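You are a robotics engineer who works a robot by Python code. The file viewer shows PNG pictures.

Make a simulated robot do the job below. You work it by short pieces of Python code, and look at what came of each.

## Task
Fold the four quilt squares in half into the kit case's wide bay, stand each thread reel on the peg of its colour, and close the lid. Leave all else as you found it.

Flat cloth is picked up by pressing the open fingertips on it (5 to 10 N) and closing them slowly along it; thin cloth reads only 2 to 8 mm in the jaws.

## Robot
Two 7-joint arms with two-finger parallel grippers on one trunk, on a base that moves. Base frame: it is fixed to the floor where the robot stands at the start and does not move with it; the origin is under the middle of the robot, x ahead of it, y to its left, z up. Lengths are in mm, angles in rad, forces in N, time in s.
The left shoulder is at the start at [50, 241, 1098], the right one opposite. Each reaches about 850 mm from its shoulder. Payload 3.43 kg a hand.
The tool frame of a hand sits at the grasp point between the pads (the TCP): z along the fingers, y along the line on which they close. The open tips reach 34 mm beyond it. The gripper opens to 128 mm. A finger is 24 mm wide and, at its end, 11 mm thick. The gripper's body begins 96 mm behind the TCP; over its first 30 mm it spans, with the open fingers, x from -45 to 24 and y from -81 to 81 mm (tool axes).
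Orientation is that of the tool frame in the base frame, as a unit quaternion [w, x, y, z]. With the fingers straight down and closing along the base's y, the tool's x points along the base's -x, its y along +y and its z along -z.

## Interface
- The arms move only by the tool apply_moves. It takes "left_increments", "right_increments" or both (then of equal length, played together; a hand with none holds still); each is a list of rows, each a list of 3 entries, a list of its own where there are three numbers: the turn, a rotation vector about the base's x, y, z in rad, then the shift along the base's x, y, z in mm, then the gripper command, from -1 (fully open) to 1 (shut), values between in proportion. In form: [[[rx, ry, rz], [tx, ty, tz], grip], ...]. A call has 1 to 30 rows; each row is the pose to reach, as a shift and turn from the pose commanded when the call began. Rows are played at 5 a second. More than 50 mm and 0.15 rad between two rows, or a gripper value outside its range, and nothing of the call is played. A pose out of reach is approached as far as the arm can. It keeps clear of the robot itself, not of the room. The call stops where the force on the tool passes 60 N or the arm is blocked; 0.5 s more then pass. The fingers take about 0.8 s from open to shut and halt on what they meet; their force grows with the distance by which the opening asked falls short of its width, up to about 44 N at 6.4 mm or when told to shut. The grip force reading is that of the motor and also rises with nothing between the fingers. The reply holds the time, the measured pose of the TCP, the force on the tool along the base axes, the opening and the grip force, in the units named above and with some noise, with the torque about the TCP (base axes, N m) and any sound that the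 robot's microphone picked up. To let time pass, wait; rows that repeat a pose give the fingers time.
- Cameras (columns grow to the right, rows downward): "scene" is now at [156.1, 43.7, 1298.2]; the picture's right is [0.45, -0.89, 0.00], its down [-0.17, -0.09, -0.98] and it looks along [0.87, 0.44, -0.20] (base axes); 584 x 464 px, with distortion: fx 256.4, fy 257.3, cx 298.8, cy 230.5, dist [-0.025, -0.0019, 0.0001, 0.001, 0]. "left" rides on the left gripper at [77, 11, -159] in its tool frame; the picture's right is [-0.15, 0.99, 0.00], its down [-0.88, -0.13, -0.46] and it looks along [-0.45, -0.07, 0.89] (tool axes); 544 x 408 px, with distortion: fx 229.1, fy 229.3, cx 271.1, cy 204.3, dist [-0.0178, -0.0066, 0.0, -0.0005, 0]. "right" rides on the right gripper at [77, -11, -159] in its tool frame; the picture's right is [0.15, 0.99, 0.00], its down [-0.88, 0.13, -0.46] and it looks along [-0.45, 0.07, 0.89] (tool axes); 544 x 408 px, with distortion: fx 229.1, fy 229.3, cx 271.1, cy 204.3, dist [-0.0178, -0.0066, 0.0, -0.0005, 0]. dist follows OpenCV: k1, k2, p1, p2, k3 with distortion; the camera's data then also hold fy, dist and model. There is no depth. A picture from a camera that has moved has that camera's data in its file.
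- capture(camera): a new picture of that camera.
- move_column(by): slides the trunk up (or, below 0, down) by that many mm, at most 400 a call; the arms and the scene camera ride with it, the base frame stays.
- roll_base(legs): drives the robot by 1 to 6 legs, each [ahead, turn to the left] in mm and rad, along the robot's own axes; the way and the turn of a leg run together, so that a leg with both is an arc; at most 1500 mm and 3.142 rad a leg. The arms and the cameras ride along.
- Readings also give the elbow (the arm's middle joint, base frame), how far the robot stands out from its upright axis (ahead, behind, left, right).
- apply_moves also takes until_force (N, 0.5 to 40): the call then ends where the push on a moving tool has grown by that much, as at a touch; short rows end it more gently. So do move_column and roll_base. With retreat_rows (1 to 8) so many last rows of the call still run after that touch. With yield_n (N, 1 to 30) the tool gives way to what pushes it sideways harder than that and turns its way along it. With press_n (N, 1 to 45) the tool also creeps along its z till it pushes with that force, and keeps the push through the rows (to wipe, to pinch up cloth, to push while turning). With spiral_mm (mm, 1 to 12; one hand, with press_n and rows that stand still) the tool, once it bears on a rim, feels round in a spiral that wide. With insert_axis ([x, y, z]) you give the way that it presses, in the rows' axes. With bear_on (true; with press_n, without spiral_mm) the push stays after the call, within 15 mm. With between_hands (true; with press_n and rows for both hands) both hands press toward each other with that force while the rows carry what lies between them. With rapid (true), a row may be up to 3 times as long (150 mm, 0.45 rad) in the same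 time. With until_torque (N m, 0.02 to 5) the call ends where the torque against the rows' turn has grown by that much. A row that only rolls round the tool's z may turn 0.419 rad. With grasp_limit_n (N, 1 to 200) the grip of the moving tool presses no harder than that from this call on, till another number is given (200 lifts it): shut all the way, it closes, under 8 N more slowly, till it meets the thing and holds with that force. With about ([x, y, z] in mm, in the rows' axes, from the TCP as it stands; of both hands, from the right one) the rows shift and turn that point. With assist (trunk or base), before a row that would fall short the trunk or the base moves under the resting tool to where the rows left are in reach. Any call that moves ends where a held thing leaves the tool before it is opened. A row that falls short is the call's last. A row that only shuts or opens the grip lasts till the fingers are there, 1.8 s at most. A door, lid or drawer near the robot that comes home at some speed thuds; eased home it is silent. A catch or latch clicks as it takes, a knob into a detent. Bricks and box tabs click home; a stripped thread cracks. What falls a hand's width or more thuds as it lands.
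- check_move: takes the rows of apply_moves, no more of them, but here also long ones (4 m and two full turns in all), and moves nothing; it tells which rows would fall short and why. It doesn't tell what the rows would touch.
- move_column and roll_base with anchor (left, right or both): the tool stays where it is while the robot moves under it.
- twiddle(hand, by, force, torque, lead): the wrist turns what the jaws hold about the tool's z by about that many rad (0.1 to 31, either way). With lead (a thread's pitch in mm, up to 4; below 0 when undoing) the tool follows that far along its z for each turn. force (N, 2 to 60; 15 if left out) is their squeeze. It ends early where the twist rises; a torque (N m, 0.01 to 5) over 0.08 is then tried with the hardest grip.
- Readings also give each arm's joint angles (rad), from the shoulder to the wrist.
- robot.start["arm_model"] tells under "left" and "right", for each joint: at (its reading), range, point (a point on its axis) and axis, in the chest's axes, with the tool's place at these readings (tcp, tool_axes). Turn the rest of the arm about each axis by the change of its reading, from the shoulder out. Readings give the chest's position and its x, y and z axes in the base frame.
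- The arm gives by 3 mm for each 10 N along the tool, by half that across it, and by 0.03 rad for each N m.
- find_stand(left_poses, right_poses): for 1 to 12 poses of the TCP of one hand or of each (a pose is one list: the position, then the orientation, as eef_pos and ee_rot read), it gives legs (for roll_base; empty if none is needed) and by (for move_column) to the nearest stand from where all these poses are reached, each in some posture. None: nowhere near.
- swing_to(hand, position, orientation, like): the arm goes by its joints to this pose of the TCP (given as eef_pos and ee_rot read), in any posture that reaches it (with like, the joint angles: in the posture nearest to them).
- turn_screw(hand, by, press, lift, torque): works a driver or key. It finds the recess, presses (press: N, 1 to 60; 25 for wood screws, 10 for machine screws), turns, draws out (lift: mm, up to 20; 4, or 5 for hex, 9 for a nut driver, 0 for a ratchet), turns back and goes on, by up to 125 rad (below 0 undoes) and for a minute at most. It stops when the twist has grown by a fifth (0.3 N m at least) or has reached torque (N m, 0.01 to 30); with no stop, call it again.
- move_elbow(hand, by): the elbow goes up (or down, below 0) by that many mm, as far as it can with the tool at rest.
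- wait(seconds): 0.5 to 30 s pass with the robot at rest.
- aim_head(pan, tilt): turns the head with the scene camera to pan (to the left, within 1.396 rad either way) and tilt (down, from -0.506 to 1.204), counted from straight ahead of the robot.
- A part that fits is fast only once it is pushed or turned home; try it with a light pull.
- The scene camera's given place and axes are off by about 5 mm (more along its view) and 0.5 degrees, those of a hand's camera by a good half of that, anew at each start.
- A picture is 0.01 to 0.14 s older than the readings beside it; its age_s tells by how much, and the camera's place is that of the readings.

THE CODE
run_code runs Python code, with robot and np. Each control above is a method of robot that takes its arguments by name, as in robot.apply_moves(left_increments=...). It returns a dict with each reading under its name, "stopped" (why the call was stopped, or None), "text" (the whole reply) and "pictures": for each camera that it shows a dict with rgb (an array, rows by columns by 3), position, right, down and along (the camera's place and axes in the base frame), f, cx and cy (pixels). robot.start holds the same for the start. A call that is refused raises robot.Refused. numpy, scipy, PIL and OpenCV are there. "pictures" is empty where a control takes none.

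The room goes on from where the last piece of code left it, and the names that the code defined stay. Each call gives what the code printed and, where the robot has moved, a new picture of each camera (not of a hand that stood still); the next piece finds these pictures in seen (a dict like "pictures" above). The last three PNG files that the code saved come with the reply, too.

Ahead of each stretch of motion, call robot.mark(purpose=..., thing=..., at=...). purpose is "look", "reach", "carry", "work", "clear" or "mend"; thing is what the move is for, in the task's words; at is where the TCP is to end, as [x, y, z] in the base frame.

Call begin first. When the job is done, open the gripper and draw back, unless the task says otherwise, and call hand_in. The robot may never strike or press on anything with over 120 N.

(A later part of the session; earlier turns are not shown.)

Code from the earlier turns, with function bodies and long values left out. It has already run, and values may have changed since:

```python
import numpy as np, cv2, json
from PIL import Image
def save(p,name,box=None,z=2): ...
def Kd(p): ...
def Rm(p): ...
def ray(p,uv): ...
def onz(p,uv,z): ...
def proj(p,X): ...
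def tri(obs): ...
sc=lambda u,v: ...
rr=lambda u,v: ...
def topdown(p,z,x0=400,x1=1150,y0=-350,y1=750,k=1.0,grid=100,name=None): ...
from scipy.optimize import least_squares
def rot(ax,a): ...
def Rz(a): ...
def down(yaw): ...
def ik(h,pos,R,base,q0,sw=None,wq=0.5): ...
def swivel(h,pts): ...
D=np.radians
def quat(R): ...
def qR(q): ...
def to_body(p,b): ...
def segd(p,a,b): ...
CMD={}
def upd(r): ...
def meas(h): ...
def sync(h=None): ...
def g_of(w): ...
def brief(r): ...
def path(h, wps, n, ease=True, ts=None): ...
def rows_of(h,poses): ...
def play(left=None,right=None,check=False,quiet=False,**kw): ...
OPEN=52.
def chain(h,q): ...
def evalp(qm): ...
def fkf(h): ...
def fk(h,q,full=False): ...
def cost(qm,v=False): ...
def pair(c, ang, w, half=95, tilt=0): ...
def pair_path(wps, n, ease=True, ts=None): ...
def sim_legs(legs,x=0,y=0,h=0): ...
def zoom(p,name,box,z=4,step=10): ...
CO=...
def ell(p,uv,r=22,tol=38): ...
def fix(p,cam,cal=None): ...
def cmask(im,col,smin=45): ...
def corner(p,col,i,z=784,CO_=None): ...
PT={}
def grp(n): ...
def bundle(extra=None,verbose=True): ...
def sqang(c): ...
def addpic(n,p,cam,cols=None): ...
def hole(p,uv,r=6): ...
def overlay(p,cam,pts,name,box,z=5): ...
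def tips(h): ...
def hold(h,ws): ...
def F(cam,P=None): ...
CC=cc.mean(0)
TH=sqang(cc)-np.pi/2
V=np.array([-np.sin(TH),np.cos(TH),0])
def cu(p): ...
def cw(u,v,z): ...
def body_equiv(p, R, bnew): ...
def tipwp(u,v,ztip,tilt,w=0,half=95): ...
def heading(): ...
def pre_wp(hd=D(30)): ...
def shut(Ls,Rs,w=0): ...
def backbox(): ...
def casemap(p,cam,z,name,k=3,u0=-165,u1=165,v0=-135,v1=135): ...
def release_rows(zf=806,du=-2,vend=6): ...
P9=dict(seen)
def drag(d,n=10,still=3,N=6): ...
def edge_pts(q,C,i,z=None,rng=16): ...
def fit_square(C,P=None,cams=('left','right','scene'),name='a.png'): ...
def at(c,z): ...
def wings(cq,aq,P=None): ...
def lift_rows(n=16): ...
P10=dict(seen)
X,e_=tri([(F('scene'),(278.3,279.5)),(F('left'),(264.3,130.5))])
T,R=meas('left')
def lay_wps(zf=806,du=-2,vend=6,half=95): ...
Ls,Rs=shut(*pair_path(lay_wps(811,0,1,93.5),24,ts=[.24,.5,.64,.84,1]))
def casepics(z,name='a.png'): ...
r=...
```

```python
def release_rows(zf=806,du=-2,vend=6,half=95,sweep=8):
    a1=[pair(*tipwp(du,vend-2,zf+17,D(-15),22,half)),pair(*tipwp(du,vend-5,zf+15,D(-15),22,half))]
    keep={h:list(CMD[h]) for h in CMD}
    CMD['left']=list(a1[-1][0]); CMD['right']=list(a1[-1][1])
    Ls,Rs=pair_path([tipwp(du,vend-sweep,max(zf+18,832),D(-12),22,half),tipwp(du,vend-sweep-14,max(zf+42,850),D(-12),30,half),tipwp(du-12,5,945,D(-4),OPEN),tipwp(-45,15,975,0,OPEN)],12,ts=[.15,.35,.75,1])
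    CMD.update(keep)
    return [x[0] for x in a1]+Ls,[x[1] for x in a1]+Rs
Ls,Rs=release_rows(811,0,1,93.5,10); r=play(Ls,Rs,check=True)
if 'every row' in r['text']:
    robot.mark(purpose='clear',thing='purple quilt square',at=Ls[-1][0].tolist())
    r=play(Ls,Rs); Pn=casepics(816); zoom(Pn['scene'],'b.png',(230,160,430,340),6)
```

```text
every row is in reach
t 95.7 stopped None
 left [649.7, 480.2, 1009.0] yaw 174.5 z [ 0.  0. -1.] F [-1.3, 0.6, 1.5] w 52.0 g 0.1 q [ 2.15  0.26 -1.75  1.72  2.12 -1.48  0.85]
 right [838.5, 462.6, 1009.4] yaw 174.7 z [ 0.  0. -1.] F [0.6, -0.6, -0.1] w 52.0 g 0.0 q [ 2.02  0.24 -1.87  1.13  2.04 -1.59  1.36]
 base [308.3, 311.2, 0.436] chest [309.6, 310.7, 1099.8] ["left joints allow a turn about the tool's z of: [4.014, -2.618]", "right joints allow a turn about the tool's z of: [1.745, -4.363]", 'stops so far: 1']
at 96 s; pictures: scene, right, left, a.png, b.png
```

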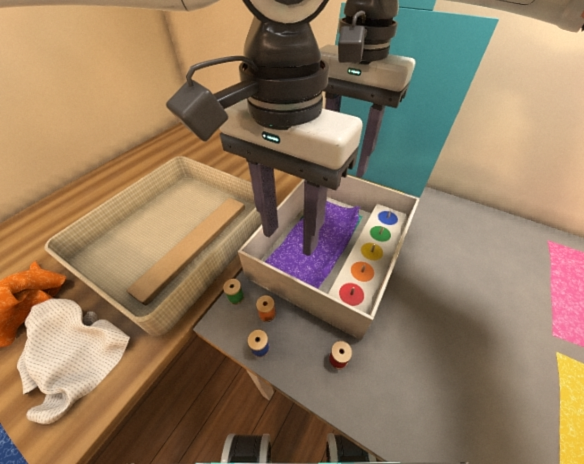

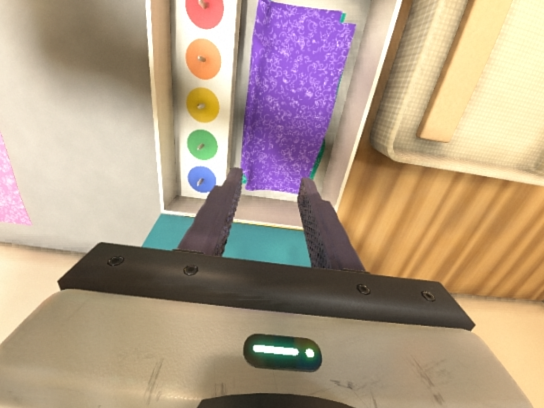

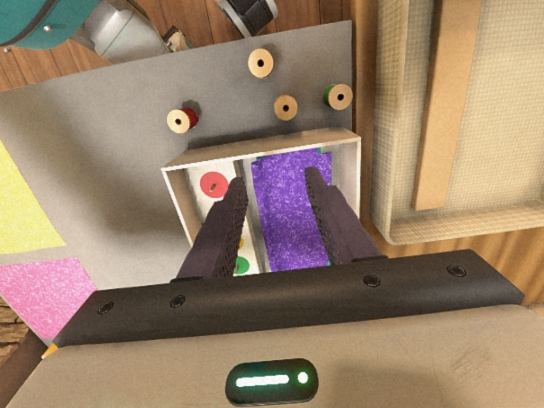

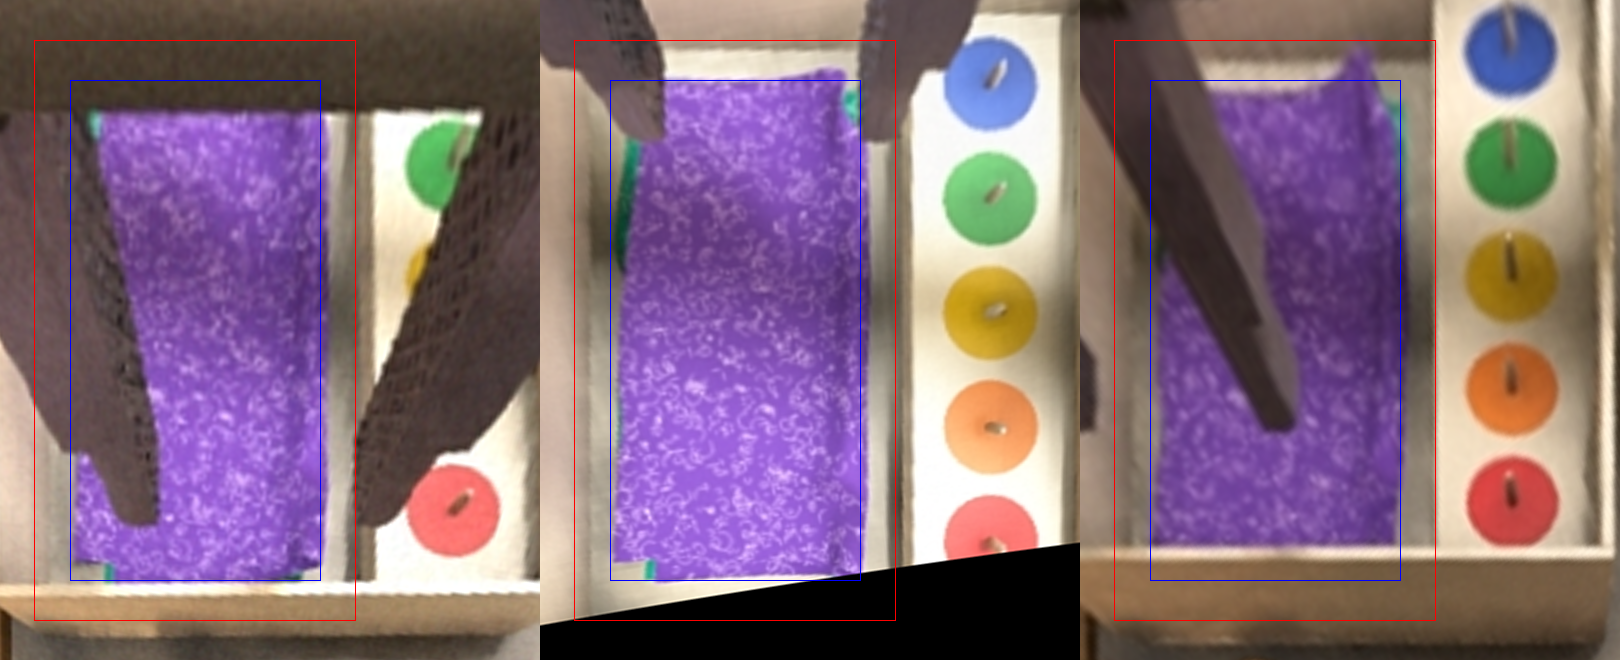

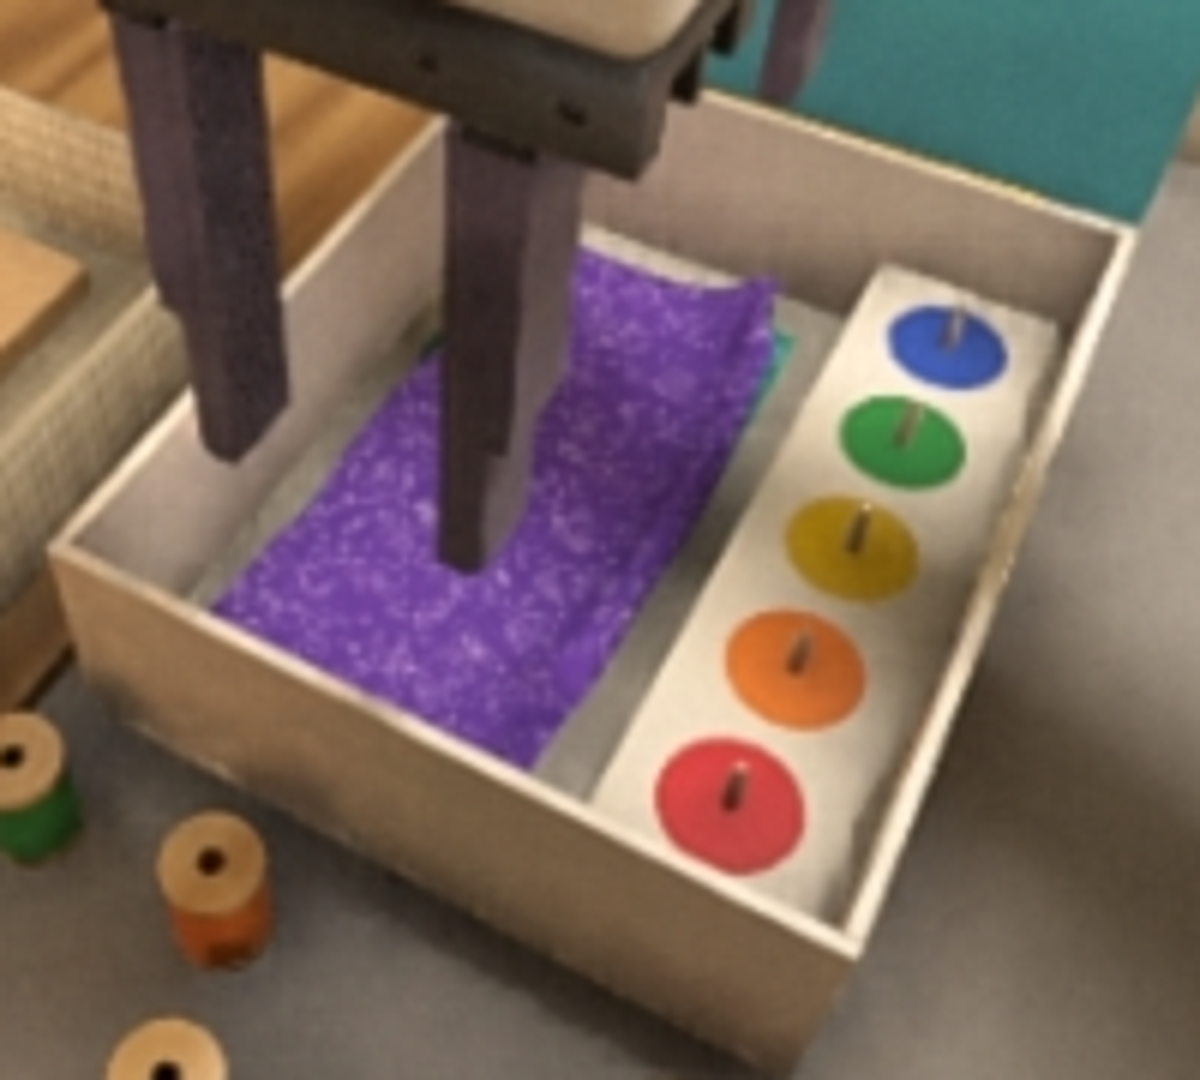

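```python
P11=dict(seen)
DH=dict(red=(170,8),orange=(8,19),yellow=(20,35),green=(45,80),blue=(105,125))
def disc(q,col,X,z=None,R=21):
    # centre of a coloured disc on the plane z, by a circle fit to its rim
    z=z or X[2]; im=q['rgb'].astype('f4'); c=np.array(X[:2],float)
    for it in range(2):
        pts=[]; rs=np.arange(10,31,.25)
        for a_ in np.arange(0,2*np.pi,np.pi/24):
            d=np.array([np.cos(a_),np.sin(a_)]); uv=proj(q,np.c_[c+rs[:,None]*d,np.full(len(rs),z)]).astype('f4')
            if uv.min()<1 or uv[:,0].max()>im.shape[1]-2 or uv[:,1].max()>im.shape[0]-2: continue
            pr_=cv2.remap(im,uv[:,:1],uv[:,1:],cv2.INTER_LINEAR)[:,0]
            hsv=cv2.cvtColor(pr_[None,8:12].mean(1,keepdims=True).astype('u1'),cv2.COLOR_RGB2HSV)[0,0]; a0,a1=DH[col]
            if not((a0<=hsv[0]<=a1) if a0<a1 else (hsv[0]>=a0 or hsv[0]<=a1)) or hsv[1]<60: continue
            ch=2 if col!='blue' else 0; g=pr_[:,ch]; lo=np.median(g[4:20]); hi=g.max()
            if hi-lo<35: continue
            m=8+np.argmax(g[8:]>(hi+lo)/2)
            if m<=8: continue
            pts.append(c+d*(rs[m-1]+.25*((hi+lo)/2-g[m-1])/(g[m]-g[m-1])))
        if len(pts)<22: return None
        pts=np.array(pts); x=least_squares(lambda x:np.r_[np.linalg.norm(pts-x[:2],axis=1)-x[2],(x[2]-R)*1.],[*c,R],loss='cauchy',f_scale=.4).x; c=x[:2]
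    return np.array([*c,z]),x[2],len(pts)
COL=['red','orange','yellow','green','blue']
for nm,P in(('before',P9),('now',P11)):
    for cam in('scene','right','left'):
        o=[disc(F(cam,P),k,PT['d_'+k]-(4*V if nm=='now' else 0),841.4) for k in COL]
        print(nm,cam,[None if x is None else (cu(x[0])[:2].tolist(),round(float(x[1]),1)) for x in o])
zr=zoom(P11['right'],'b.png',(225,0,375,205),5); zl=zoom(P11['left'],'c.png',(230,135,350,275),7); zs=zoom(P11['scene'],'a.png',(260,190,380,300),9)
```

```text
before scene [([-100.0, -77.2], 21.8), ([-46.8, -77.2], 21.7), ([6.2, -77.2], 21.6), ([59.2, -77.3], 21.7), ([112.3, -77.3], 21.6)]
before right [([-100.3, -78.1], 21.6), ([-47.3, -78.3], 21.8), ([5.7, -78.3], 21.6), ([58.6, -78.4], 21.7), ([112.0, -78.6], 21.7)]
before left [([-99.7, -77.9], 21.6), None, None, ([59.8, -77.9], 21.6), None]
now scene [([-100.3, -82.7], 21.7), ([-47.2, -82.4], 21.6), ([6.1, -82.1], 21.4), ([59.1, -82.0], 21.6), ([112.1, -81.8], 21.5)]
now right [([-100.3, -83.7], 21.7), ([-47.0, -83.6], 21.7), ([5.9, -83.4], 21.6), ([58.9, -83.3], 21.7), ([112.3, -83.3], 21.6)]
now left [([-99.5, -83.2], 21.6), None, None, ([59.7, -81.5], 21.0), None]
at 96 s; pictures: b.png, c.png, a.png
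```

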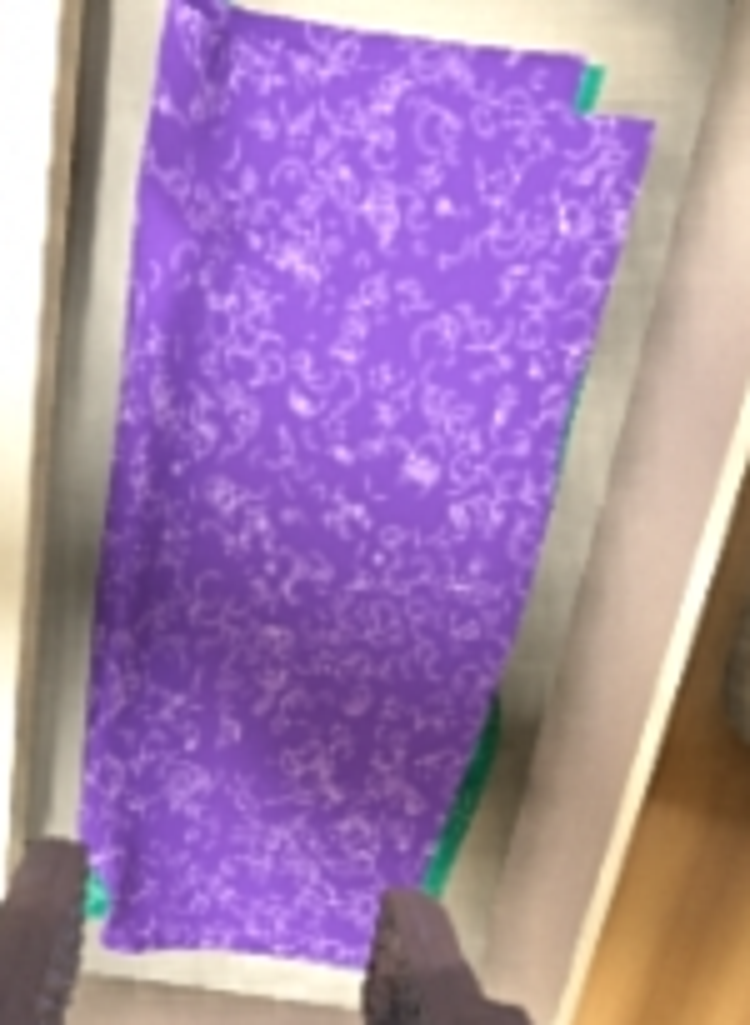

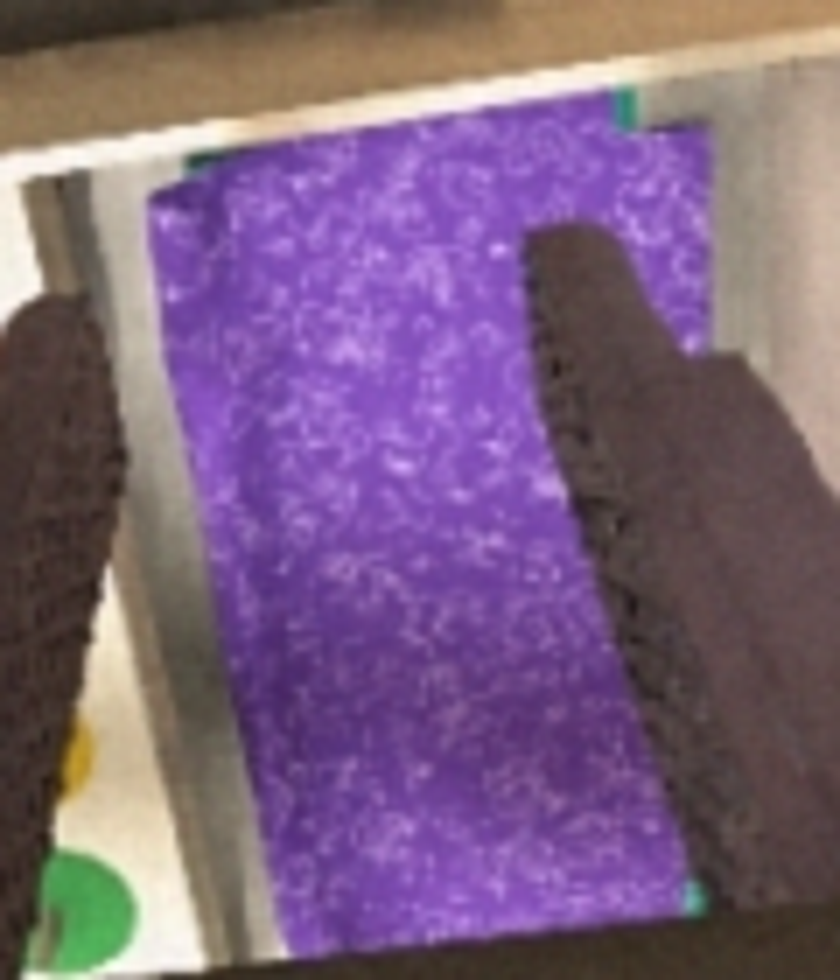

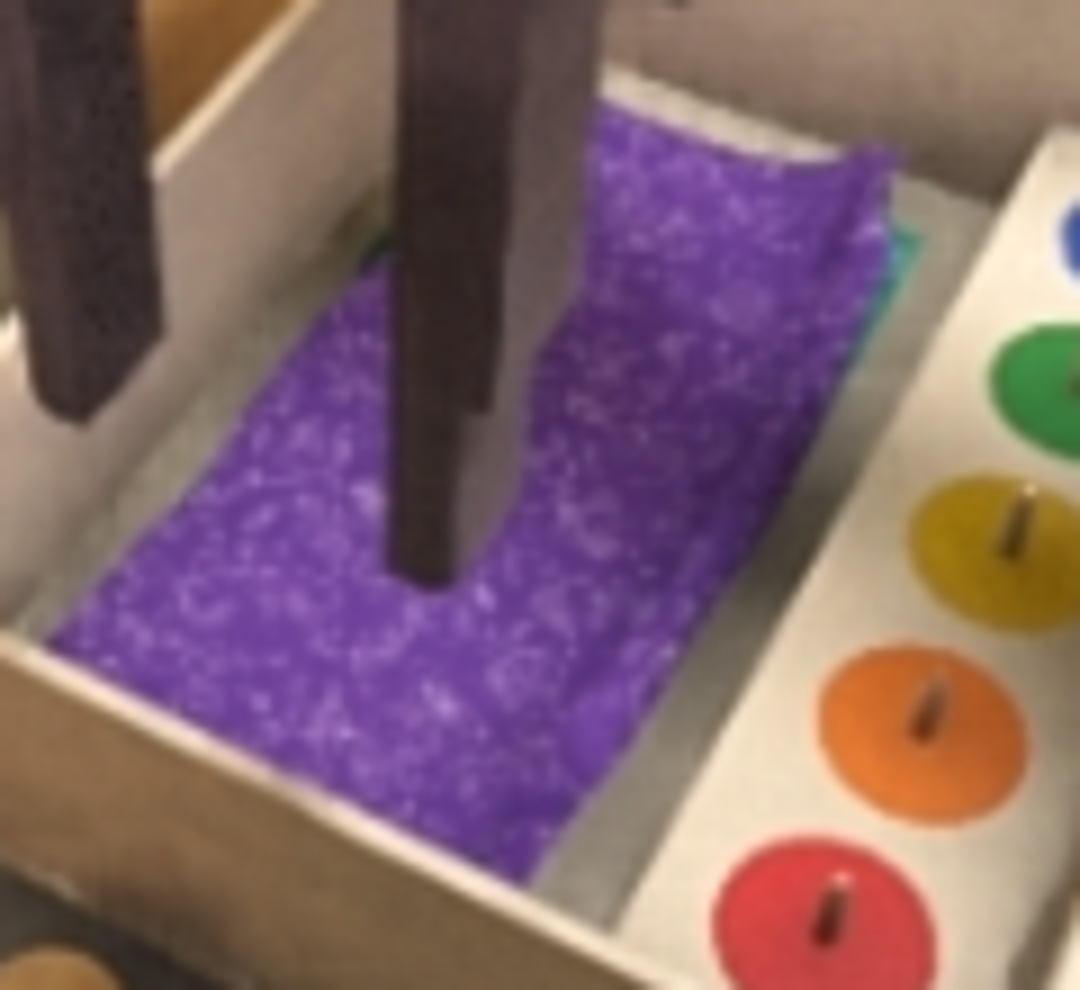

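```python
CC0=CC.copy(); TH0=TH
CC=CC-5.1*V; TH=TH+D(0.17); U=np.array([np.cos(TH),np.sin(TH),0]); V=np.array([-np.sin(TH),np.cos(TH),0])
s_,l_,r_=F('scene',P11),F('left',P11),F('right',P11)
for n,ob in dict(farfold=[(s_,zs(893,150)),(r_,zr(105,948))],tealfar=[(s_,zs(922,232)),(r_,zr(86,917))],neartop=[(l_,zl(711,125)),(r_,zr(655,119)),(s_,zs(48,640))],nearfold=[(l_,zl(149,195)),(r_,zr(168,0))]).items():
    X,e_=tri(ob); print(n,cu(X),e_)
print('bottom near corner',cu(onz(r_,zr(586,57),812)),'teal',cu(onz(r_,zr(607,66),807)))
```

```text
farfold [120.7  -8.9 835.8] [[0.6, -0.1], [0.8, -0.3]]
tealfar [123.4 -19.4 808.3] [[-0.1, 0.0], [-0.2, 0.1]]
neartop [-114.2  100.9  826.5] [[-0.7, 2.6], [0.0, -0.6], [-1.5, 1.0]]
nearfold [-119.6  -19.2  821.9] [[-0.4, 0.0], [0.5, 0.2]]
bottom near corner [-126.8   84.1  812. ] teal [-127.2   90.9  807. ]
at 96 s; pictures: none, as the robot has not moved
```

```python
robot.mark(purpose='reach',thing='yellow quilt square',at=[615,15,836])
r=upd(robot.roll_base(legs=[[0,float(D(-28)-heading())]])); brief(r); sync()
Pn={c:robot.capture(camera=c)['pictures'][c] for c in('left','right','scene')}
def local_mid(cq,aq,P,cams=('left','right','scene')):
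    d=np.array([np.cos(aq),np.sin(aq),0]); e_=np.array([d[1],-d[0],0]); C=np.array([cq+sa*125*e_+sb*125*d for sa,sb in((-1,1),(-1,-1),(1,-1),(1,1))]); mids=[]
    E=[np.concatenate([edge_pts(fix(P[c],c),C,i,rng=14) for c in cams])-cq[:2] for i in(0,2)]
    for sg in(1,-1):
        o=[]
        for Ei in E:
            k=(Ei@d[:2])*sg>60; o.append(np.median(Ei[k]@e_[:2]) if k.any() else np.nan)
        print('side',sg,np.round(o,1)); mids.append(np.mean(o))
    return cq+e_*np.mean(mids),aq-(mids[0]-mids[1])/190
cq,aq=fit_square(np.array(CO['yellow']),Pn); cq,aq=local_mid(cq,aq,Pn); print(cq,np.degrees(aq))
```

```text
t 98.7 stopped None
 left [648.7, 140.3, 1009.2] yaw 121.3 z [-0.  0. -1.] F [0.3, 1.6, 1.6] w 52.0 g 0.0 q [ 2.15  0.26 -1.75  1.72  2.12 -1.48  0.85]
 right [748.0, -21.7, 1008.7] yaw 121.5 z [ 0.01  0.   -1.  ] F [0.1, 0.4, 0.3] w 52.0 g 0.0 q [ 2.02  0.24 -1.87  1.13  2.04 -1.59  1.36]
 base [311.2, 310.5, -0.493] chest [309.4, 310.7, 1099.8] ['stops so far: 1']
centre [607.17 -81.56] ang 83.58 half [124.46 124.78] [158, 139, 152, 147] med res 0.96
side 1 [-125.4  123.4]
side -1 [-124.5  123.7]
[606.48 -81.48 800.8 ] 83.74266994084667
at 99 s; pictures: scene, right, left, a.png
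```

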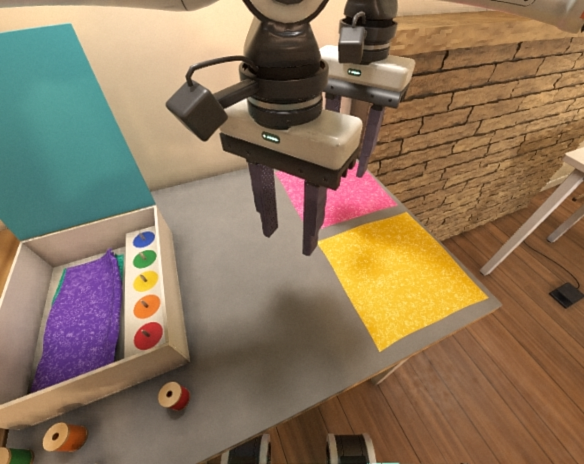

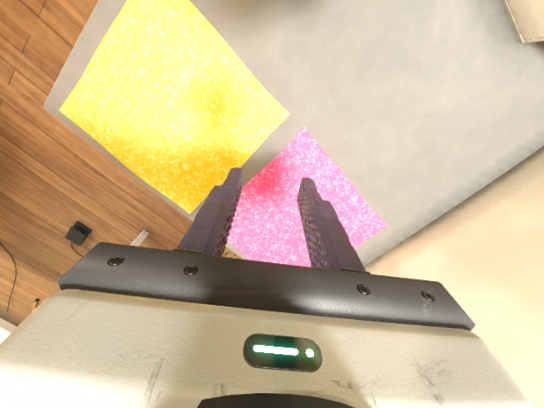

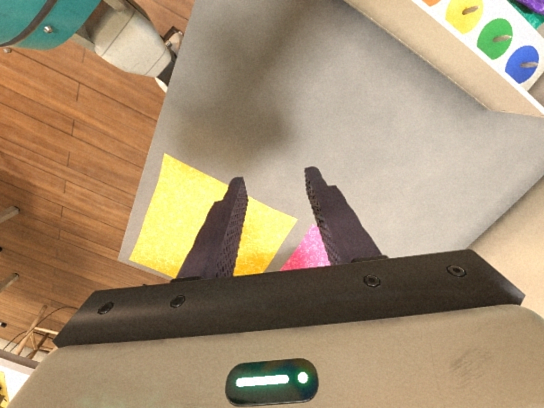

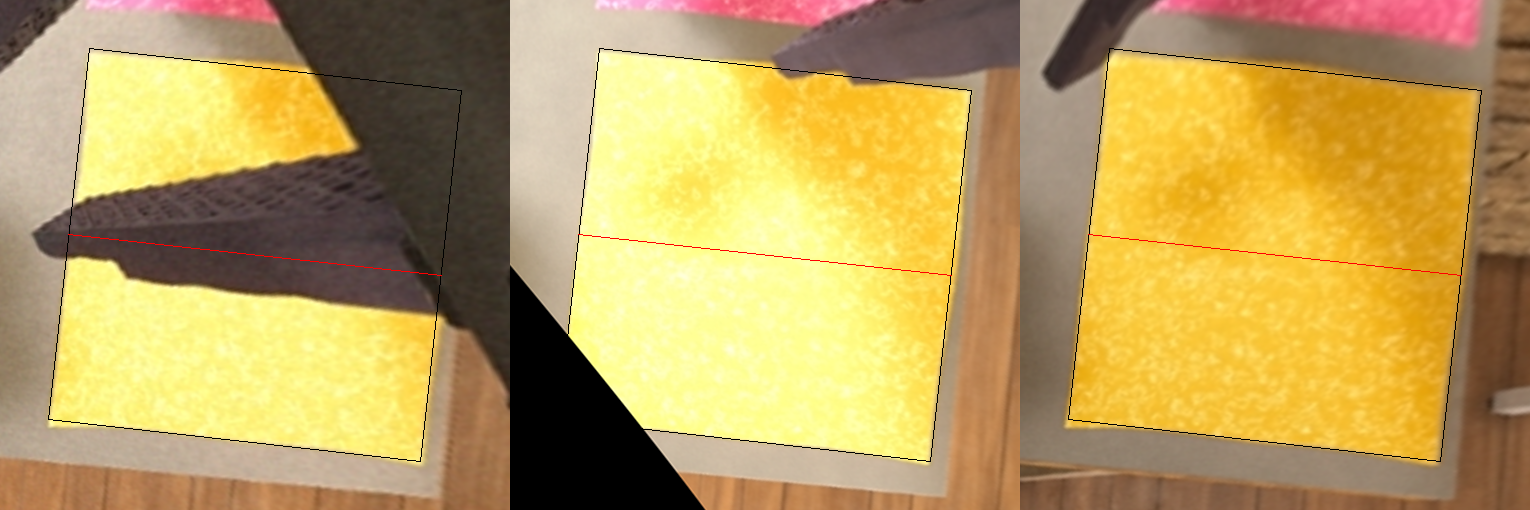

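```python
def evec(a): return np.array([np.sin(a),-np.cos(a),0])
cp_=cq+2.5*evec(aq); ap_=aq-D(1.2)
m=(CMD['left'][0]+CMD['right'][0])/2
Ls,Rs=pair_path([(at(m*.15+cp_*.85,905),ap_+D(5),OPEN),(at(cp_,838.5),ap_,OPEN)],13); r=play(Ls,Rs,check=True)
if 'every row' in r['text']:
    robot.mark(purpose='reach',thing='yellow quilt square',at=Ls[-1][0].tolist())
    r=play(Ls,Rs)
    robot.mark(purpose='work',thing='yellow quilt square',at=(Ls[-1][0]-[0,0,3]).tolist())
    WS=[52]*5+[46,40,34,28,22,16,10,0,0]
    r=play(hold('left',WS),hold('right',WS),press_n=7)
    wings(cp_,ap_)
```

```text
every row is in reach
t 101.7 stopped None
 left [621.3, 12.8, 838.4] yaw 82.5 z [-0.  0. -1.] F [1.1, 0.5, 1.4] w 52.0 g 0.1 q [ 1.75 -0.18 -1.88  1.29  1.85 -1.3   0.19]
 right [595.9, -175.5, 838.3] yaw 82.7 z [ 0.  0. -1.] F [0.2, 0.3, 0.7] w 52.0 g 0.0 q [ 1.92  0.87 -2.14  1.69  1.77 -1.25  1.93]
 base [311.2, 310.5, -0.493] chest [309.4, 311.1, 1100.1] ["left joints allow a turn about the tool's z of: [3.142, -2.793]", "right joints allow a turn about the tool's z of: [1.047, -4.887]", 'stops so far: 1']
t 115.7 stopped None
 left [620.9, 12.1, 835.8] yaw 82.6 z [ 0.   -0.01 -1.  ] F [1.4, -1.6, 8.2] w 2.1 g 11.1 q [ 1.74 -0.17 -1.87  1.29  1.83 -1.29  0.2 ]
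 right [596.1, -175.2, 835.0] yaw 82.6 z [ 0.  0. -1.] F [-1.3, 3.0, 6.0] w 1.8 g 23.0 q [ 1.9   0.87 -2.13  1.68  1.76 -1.25  1.93]
 base [311.2, 310.6, -0.493] chest [308.8, 311.6, 1100.1] ["left joints allow a turn about the tool's z of: [3.142, -2.793]", "right joints allow a turn about the tool's z of: [1.047, -4.887]", 'stops so far: 1']
left [(np.float64(-88.5), 12), (np.float64(95.8), 12)]
right [(np.float64(-101.6), 12), (np.float64(99.1), 12)]
at 116 s; pictures: scene, right, left
```

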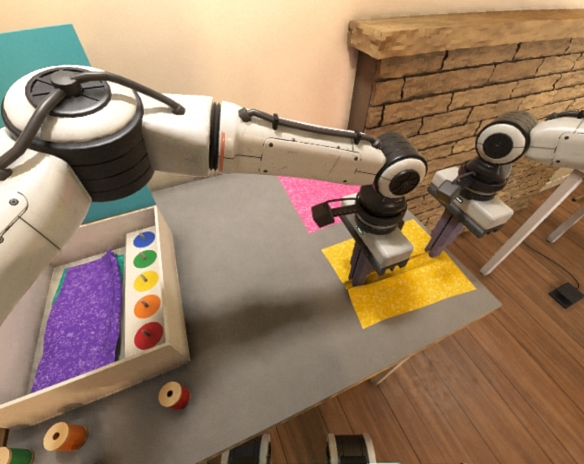

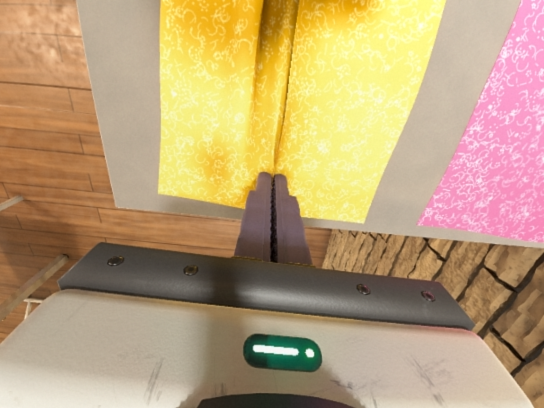

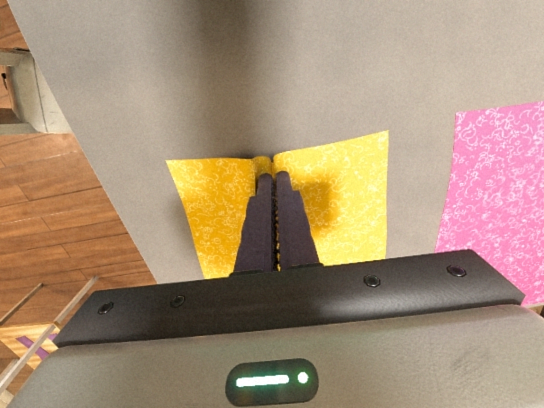

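```python
P12=dict(seen)
zoom(P12['left'],'a.png',(210,120,340,240),8); zoom(P12['scene'],'b.png',(315,215,490,335),7); zoom(P12['right'],'c.png',(200,0,350,230),4)
```

```text
at 116 s; pictures: a.png, b.png, c.png
```

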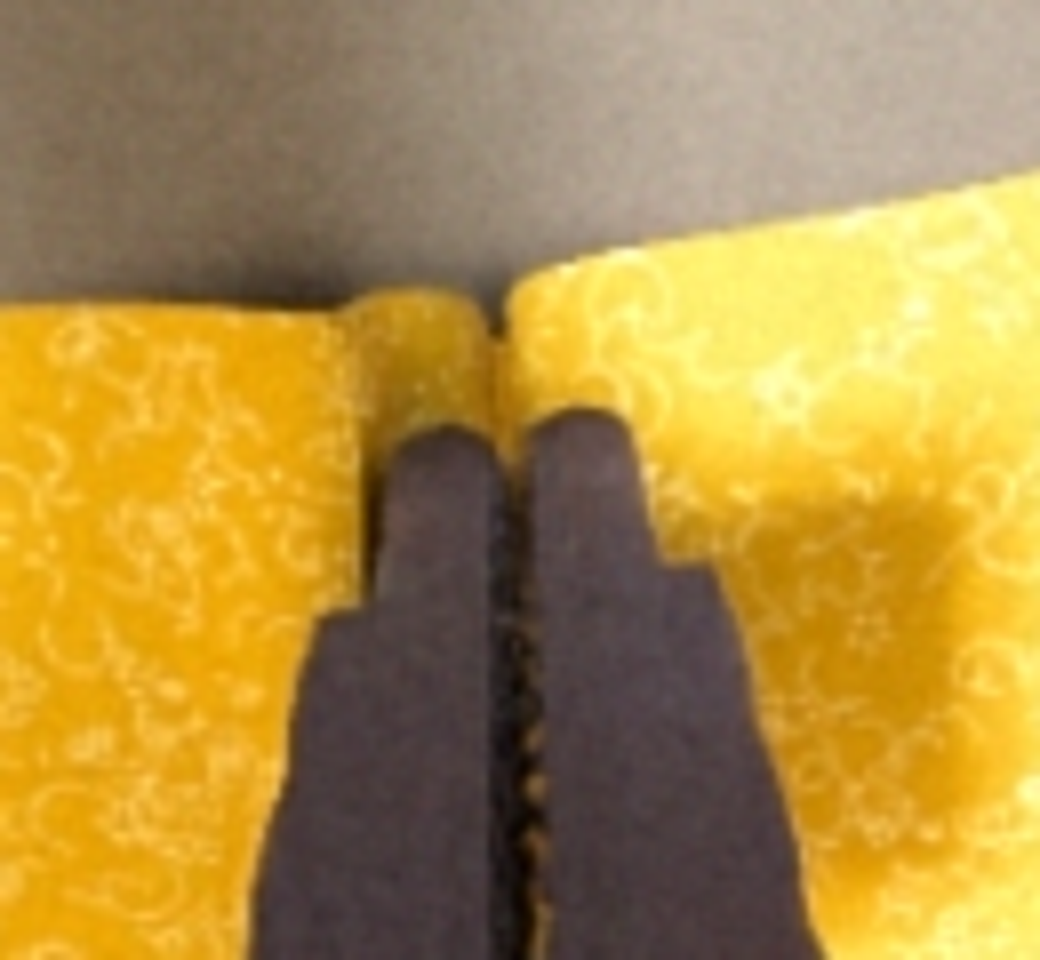

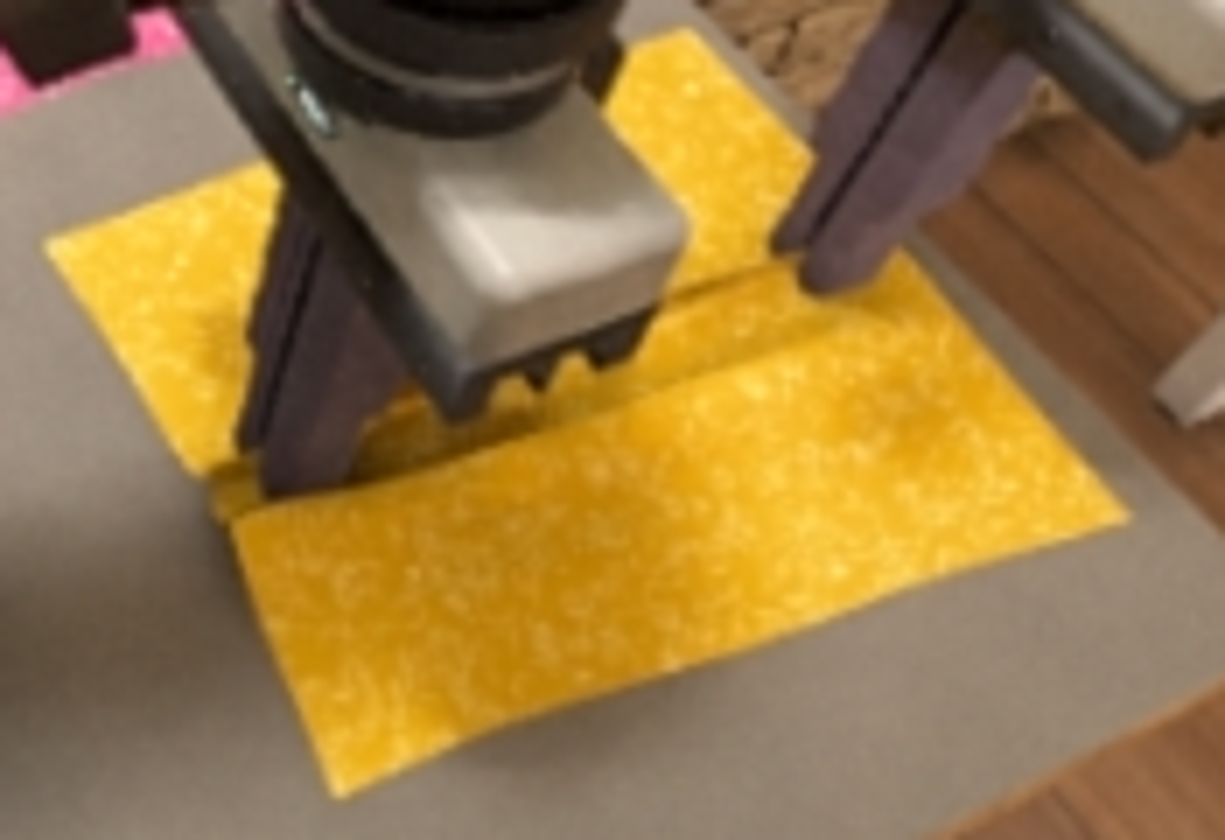

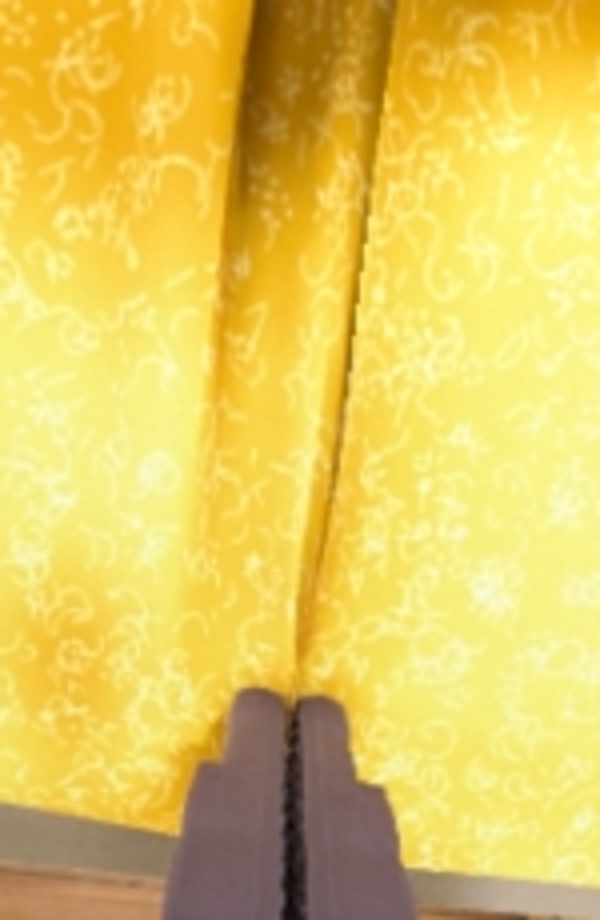

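```python
HD=D(24.5)
def lift_rows(n=16):
    m=(CMD['left'][0]+CMD['right'][0])/2; w=pre_wp(HD); d=CMD['left'][0]-CMD['right'][0]; a=np.arctan2(d[1],d[0]); hf=np.linalg.norm(d)/2-.6
    return shut(*pair_path([(at(m*.92+w[0]*.08,955),a,0,hf),(w[0],w[1],0,hf)],n)),hf
(Ls,Rs),hf=lift_rows(); r=play(Ls,Rs,check=True)
if 'every row' in r['text']:
    robot.mark(purpose='carry',thing='yellow quilt square',at=cw(-95,-20,872).tolist())
    r=play(Ls,Rs)
    Pn={c:robot.capture(camera=c)['pictures'][c] for c in('left','right','scene')}
    zs=zoom(Pn['scene'],'a.png',(240,110,390,300),6); zr=zoom(Pn['right'],'b.png',(220,0,360,230),4); zl=zoom(Pn['left'],'c.png',(230,110,330,240),7)
```

```text
every row is in reach
t 119.4 stopped None
 left [648.8, 153.5, 1060.0] yaw 122.1 z [-0. -0. -1.] F [1.9, -1.9, 1.0] w 2.1 g 11.6 q [ 2.2   0.29 -1.67  1.68  2.18 -1.6   0.84]
 right [748.9, -6.3, 1058.7] yaw 122.1 z [-0.01 -0.01 -1.  ] F [-1.5, 1.1, -0.3] w 1.8 g 23.0 q [ 2.06  0.17 -1.78  1.01  2.04 -1.73  1.34]
 base [311.2, 310.6, -0.493] chest [309.6, 311.1, 1099.8] ["left joints allow a turn about the tool's z of: [4.014, -2.618]", "right joints allow a turn about the tool's z of: [1.745, -4.363]", 'stops so far: 1']
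at 120 s; pictures: scene, right, left, a.png, b.png, c.png
```

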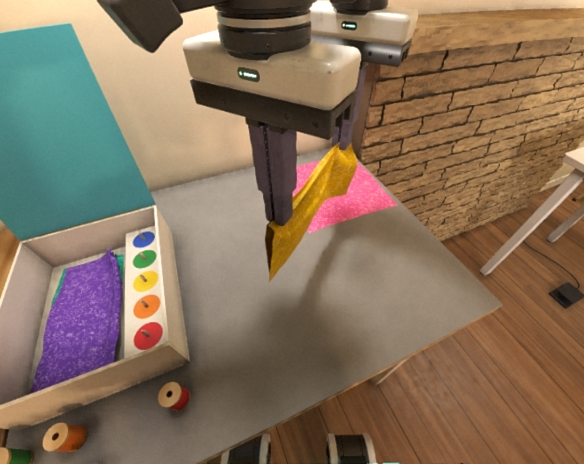

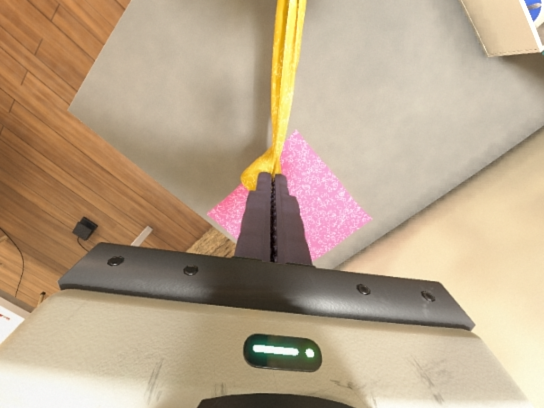

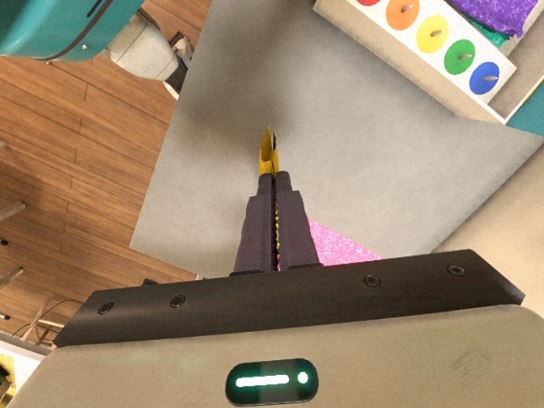

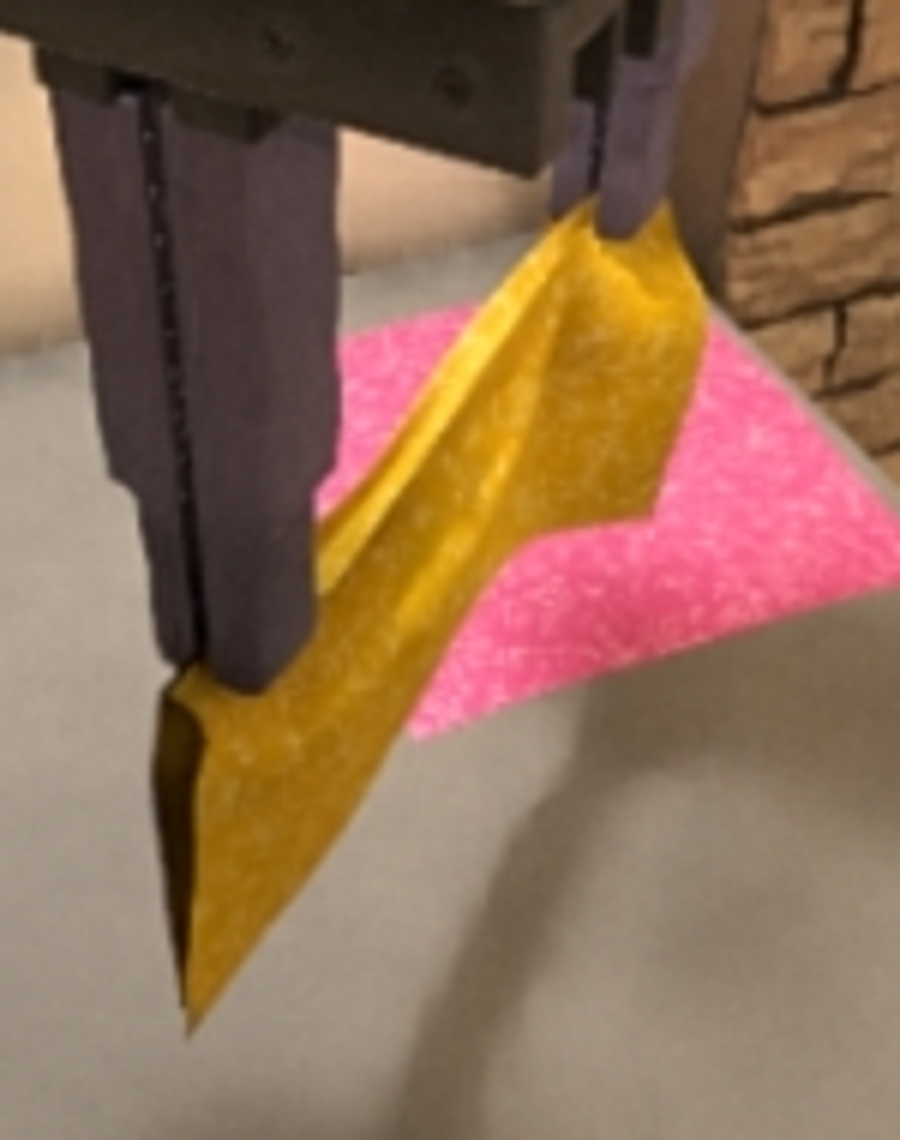

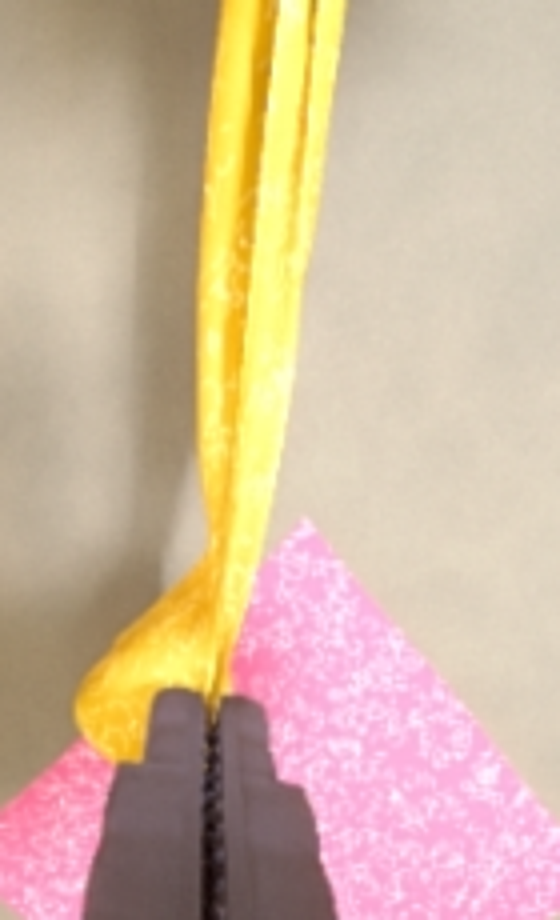

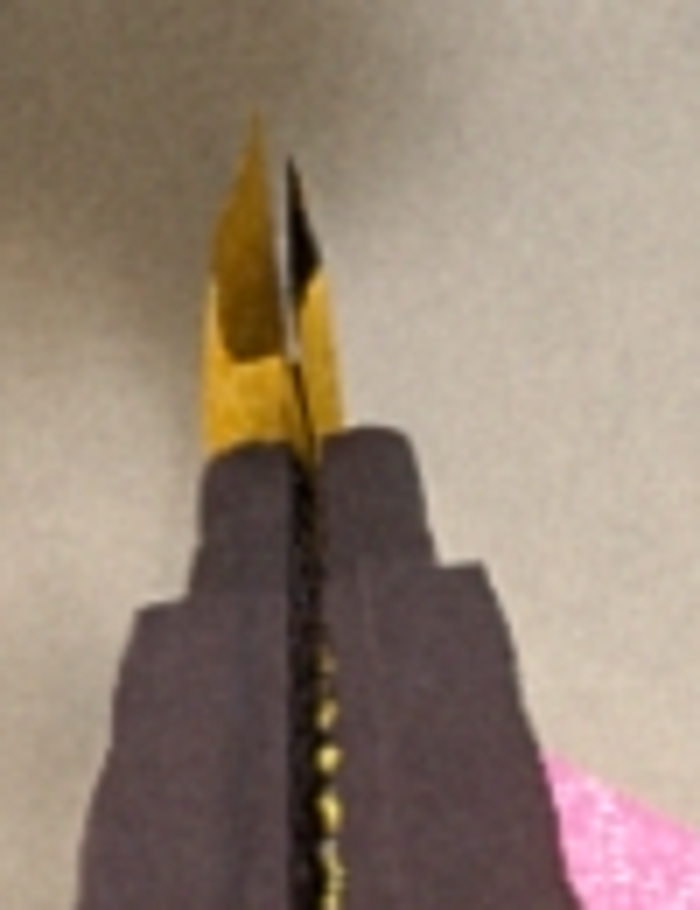

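```python
robot.mark(purpose='carry',thing='yellow quilt square',at=cw(-95,-22,873).tolist())
r=upd(robot.roll_base(legs=[[0,float(D(23.5)-heading())]])); brief(r); sync()
def lay2(zf,zend,vend,half,tl=-28,du=0):
    return [tipwp(-6+du,60,1008,D(-5),0,half),tipwp(du,99,zf+126,D(-11),0,half),tipwp(du,83,zf+93,D(-15),0,half),tipwp(du,36,zf+52,D(tl+5),0,half),tipwp(du,vend,zend,D(tl),0,half)]
for tl in(-28,-24):
    Ls,Rs=shut(*pair_path(lay2(815,843,-6,hf,tl),24,ts=[.24,.48,.62,.83,1])); r=play(Ls,Rs,check=True)
```

```text
t 122.9 stopped None
 left [643.0, 481.6, 1059.8] yaw 174.4 z [-0.01 -0.   -1.  ] F [1.5, 1.2, 0.3] w 2.1 g 11.7 q [ 2.19  0.29 -1.67  1.67  2.18 -1.6   0.85]
 right [829.5, 462.6, 1058.7] yaw 174.5 z [-0. -0. -1.] F [-2.3, 0.2, -0.3] w 1.8 g 22.4 q [ 2.07  0.17 -1.8   1.02  2.06 -1.72  1.33]
 base [308.4, 313.6, 0.42] chest [309.6, 310.6, 1100.1] ['stops so far: 1']
every row is in reach
every row is in reach
at 123 s; pictures: scene, right, left
```

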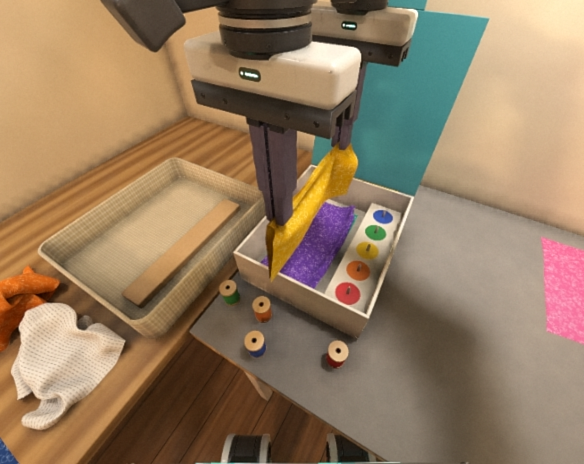

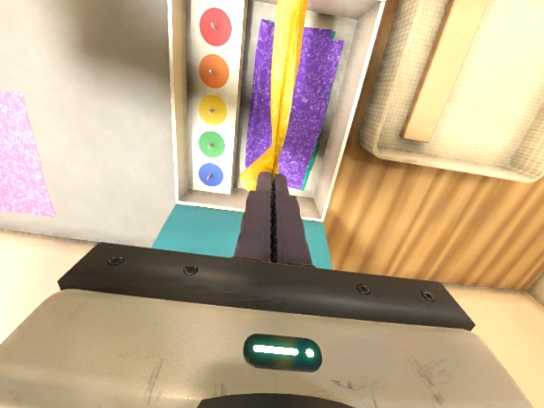

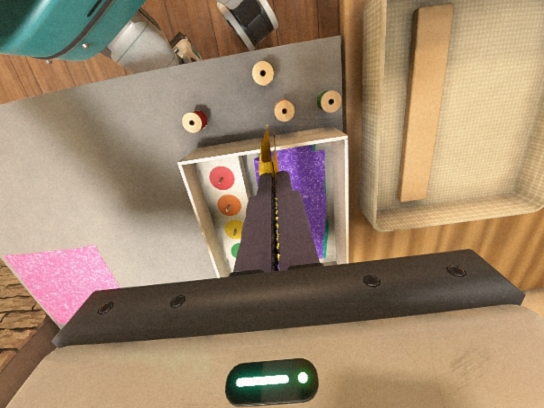

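```python
Ls,Rs=shut(*pair_path(lay2(815,843,-6,hf,-28),24,ts=[.24,.48,.62,.83,1]))
robot.mark(purpose='carry',thing='yellow quilt square',at=Ls[-1][0].tolist())
r=play(Ls,Rs); print(cu(meas('left')[0]),cu(meas('right')[0])); Pn=casepics(820)
```

```text
t 128.7 stopped None
 left [691.1, 434.3, 872.6] yaw 175.0 z [ 0.04  0.47 -0.88] F [2.4, 0.4, 2.5] w 2.1 g 11.8 q [ 1.95 -0.28 -1.98  1.46  1.8  -1.57  1.11]
 right [878.2, 417.1, 872.6] yaw 174.9 z [ 0.04  0.47 -0.88] F [-2.8, -0.5, 0.1] w 1.8 g 22.5 q [ 1.72  0.73 -1.85  1.57  1.84 -0.93  1.26]
 base [308.4, 313.7, 0.42] chest [309.6, 310.9, 1099.4] ["left joints allow a turn about the tool's z of: [4.014, -0.349]", "right joints allow a turn about the tool's z of: [2.094, -4.189]", 'stops so far: 1']
[-94.3 -21.7 872.6] [ 93.6 -22.3 872.6]
at 129 s; pictures: scene, right, left, a.png
```

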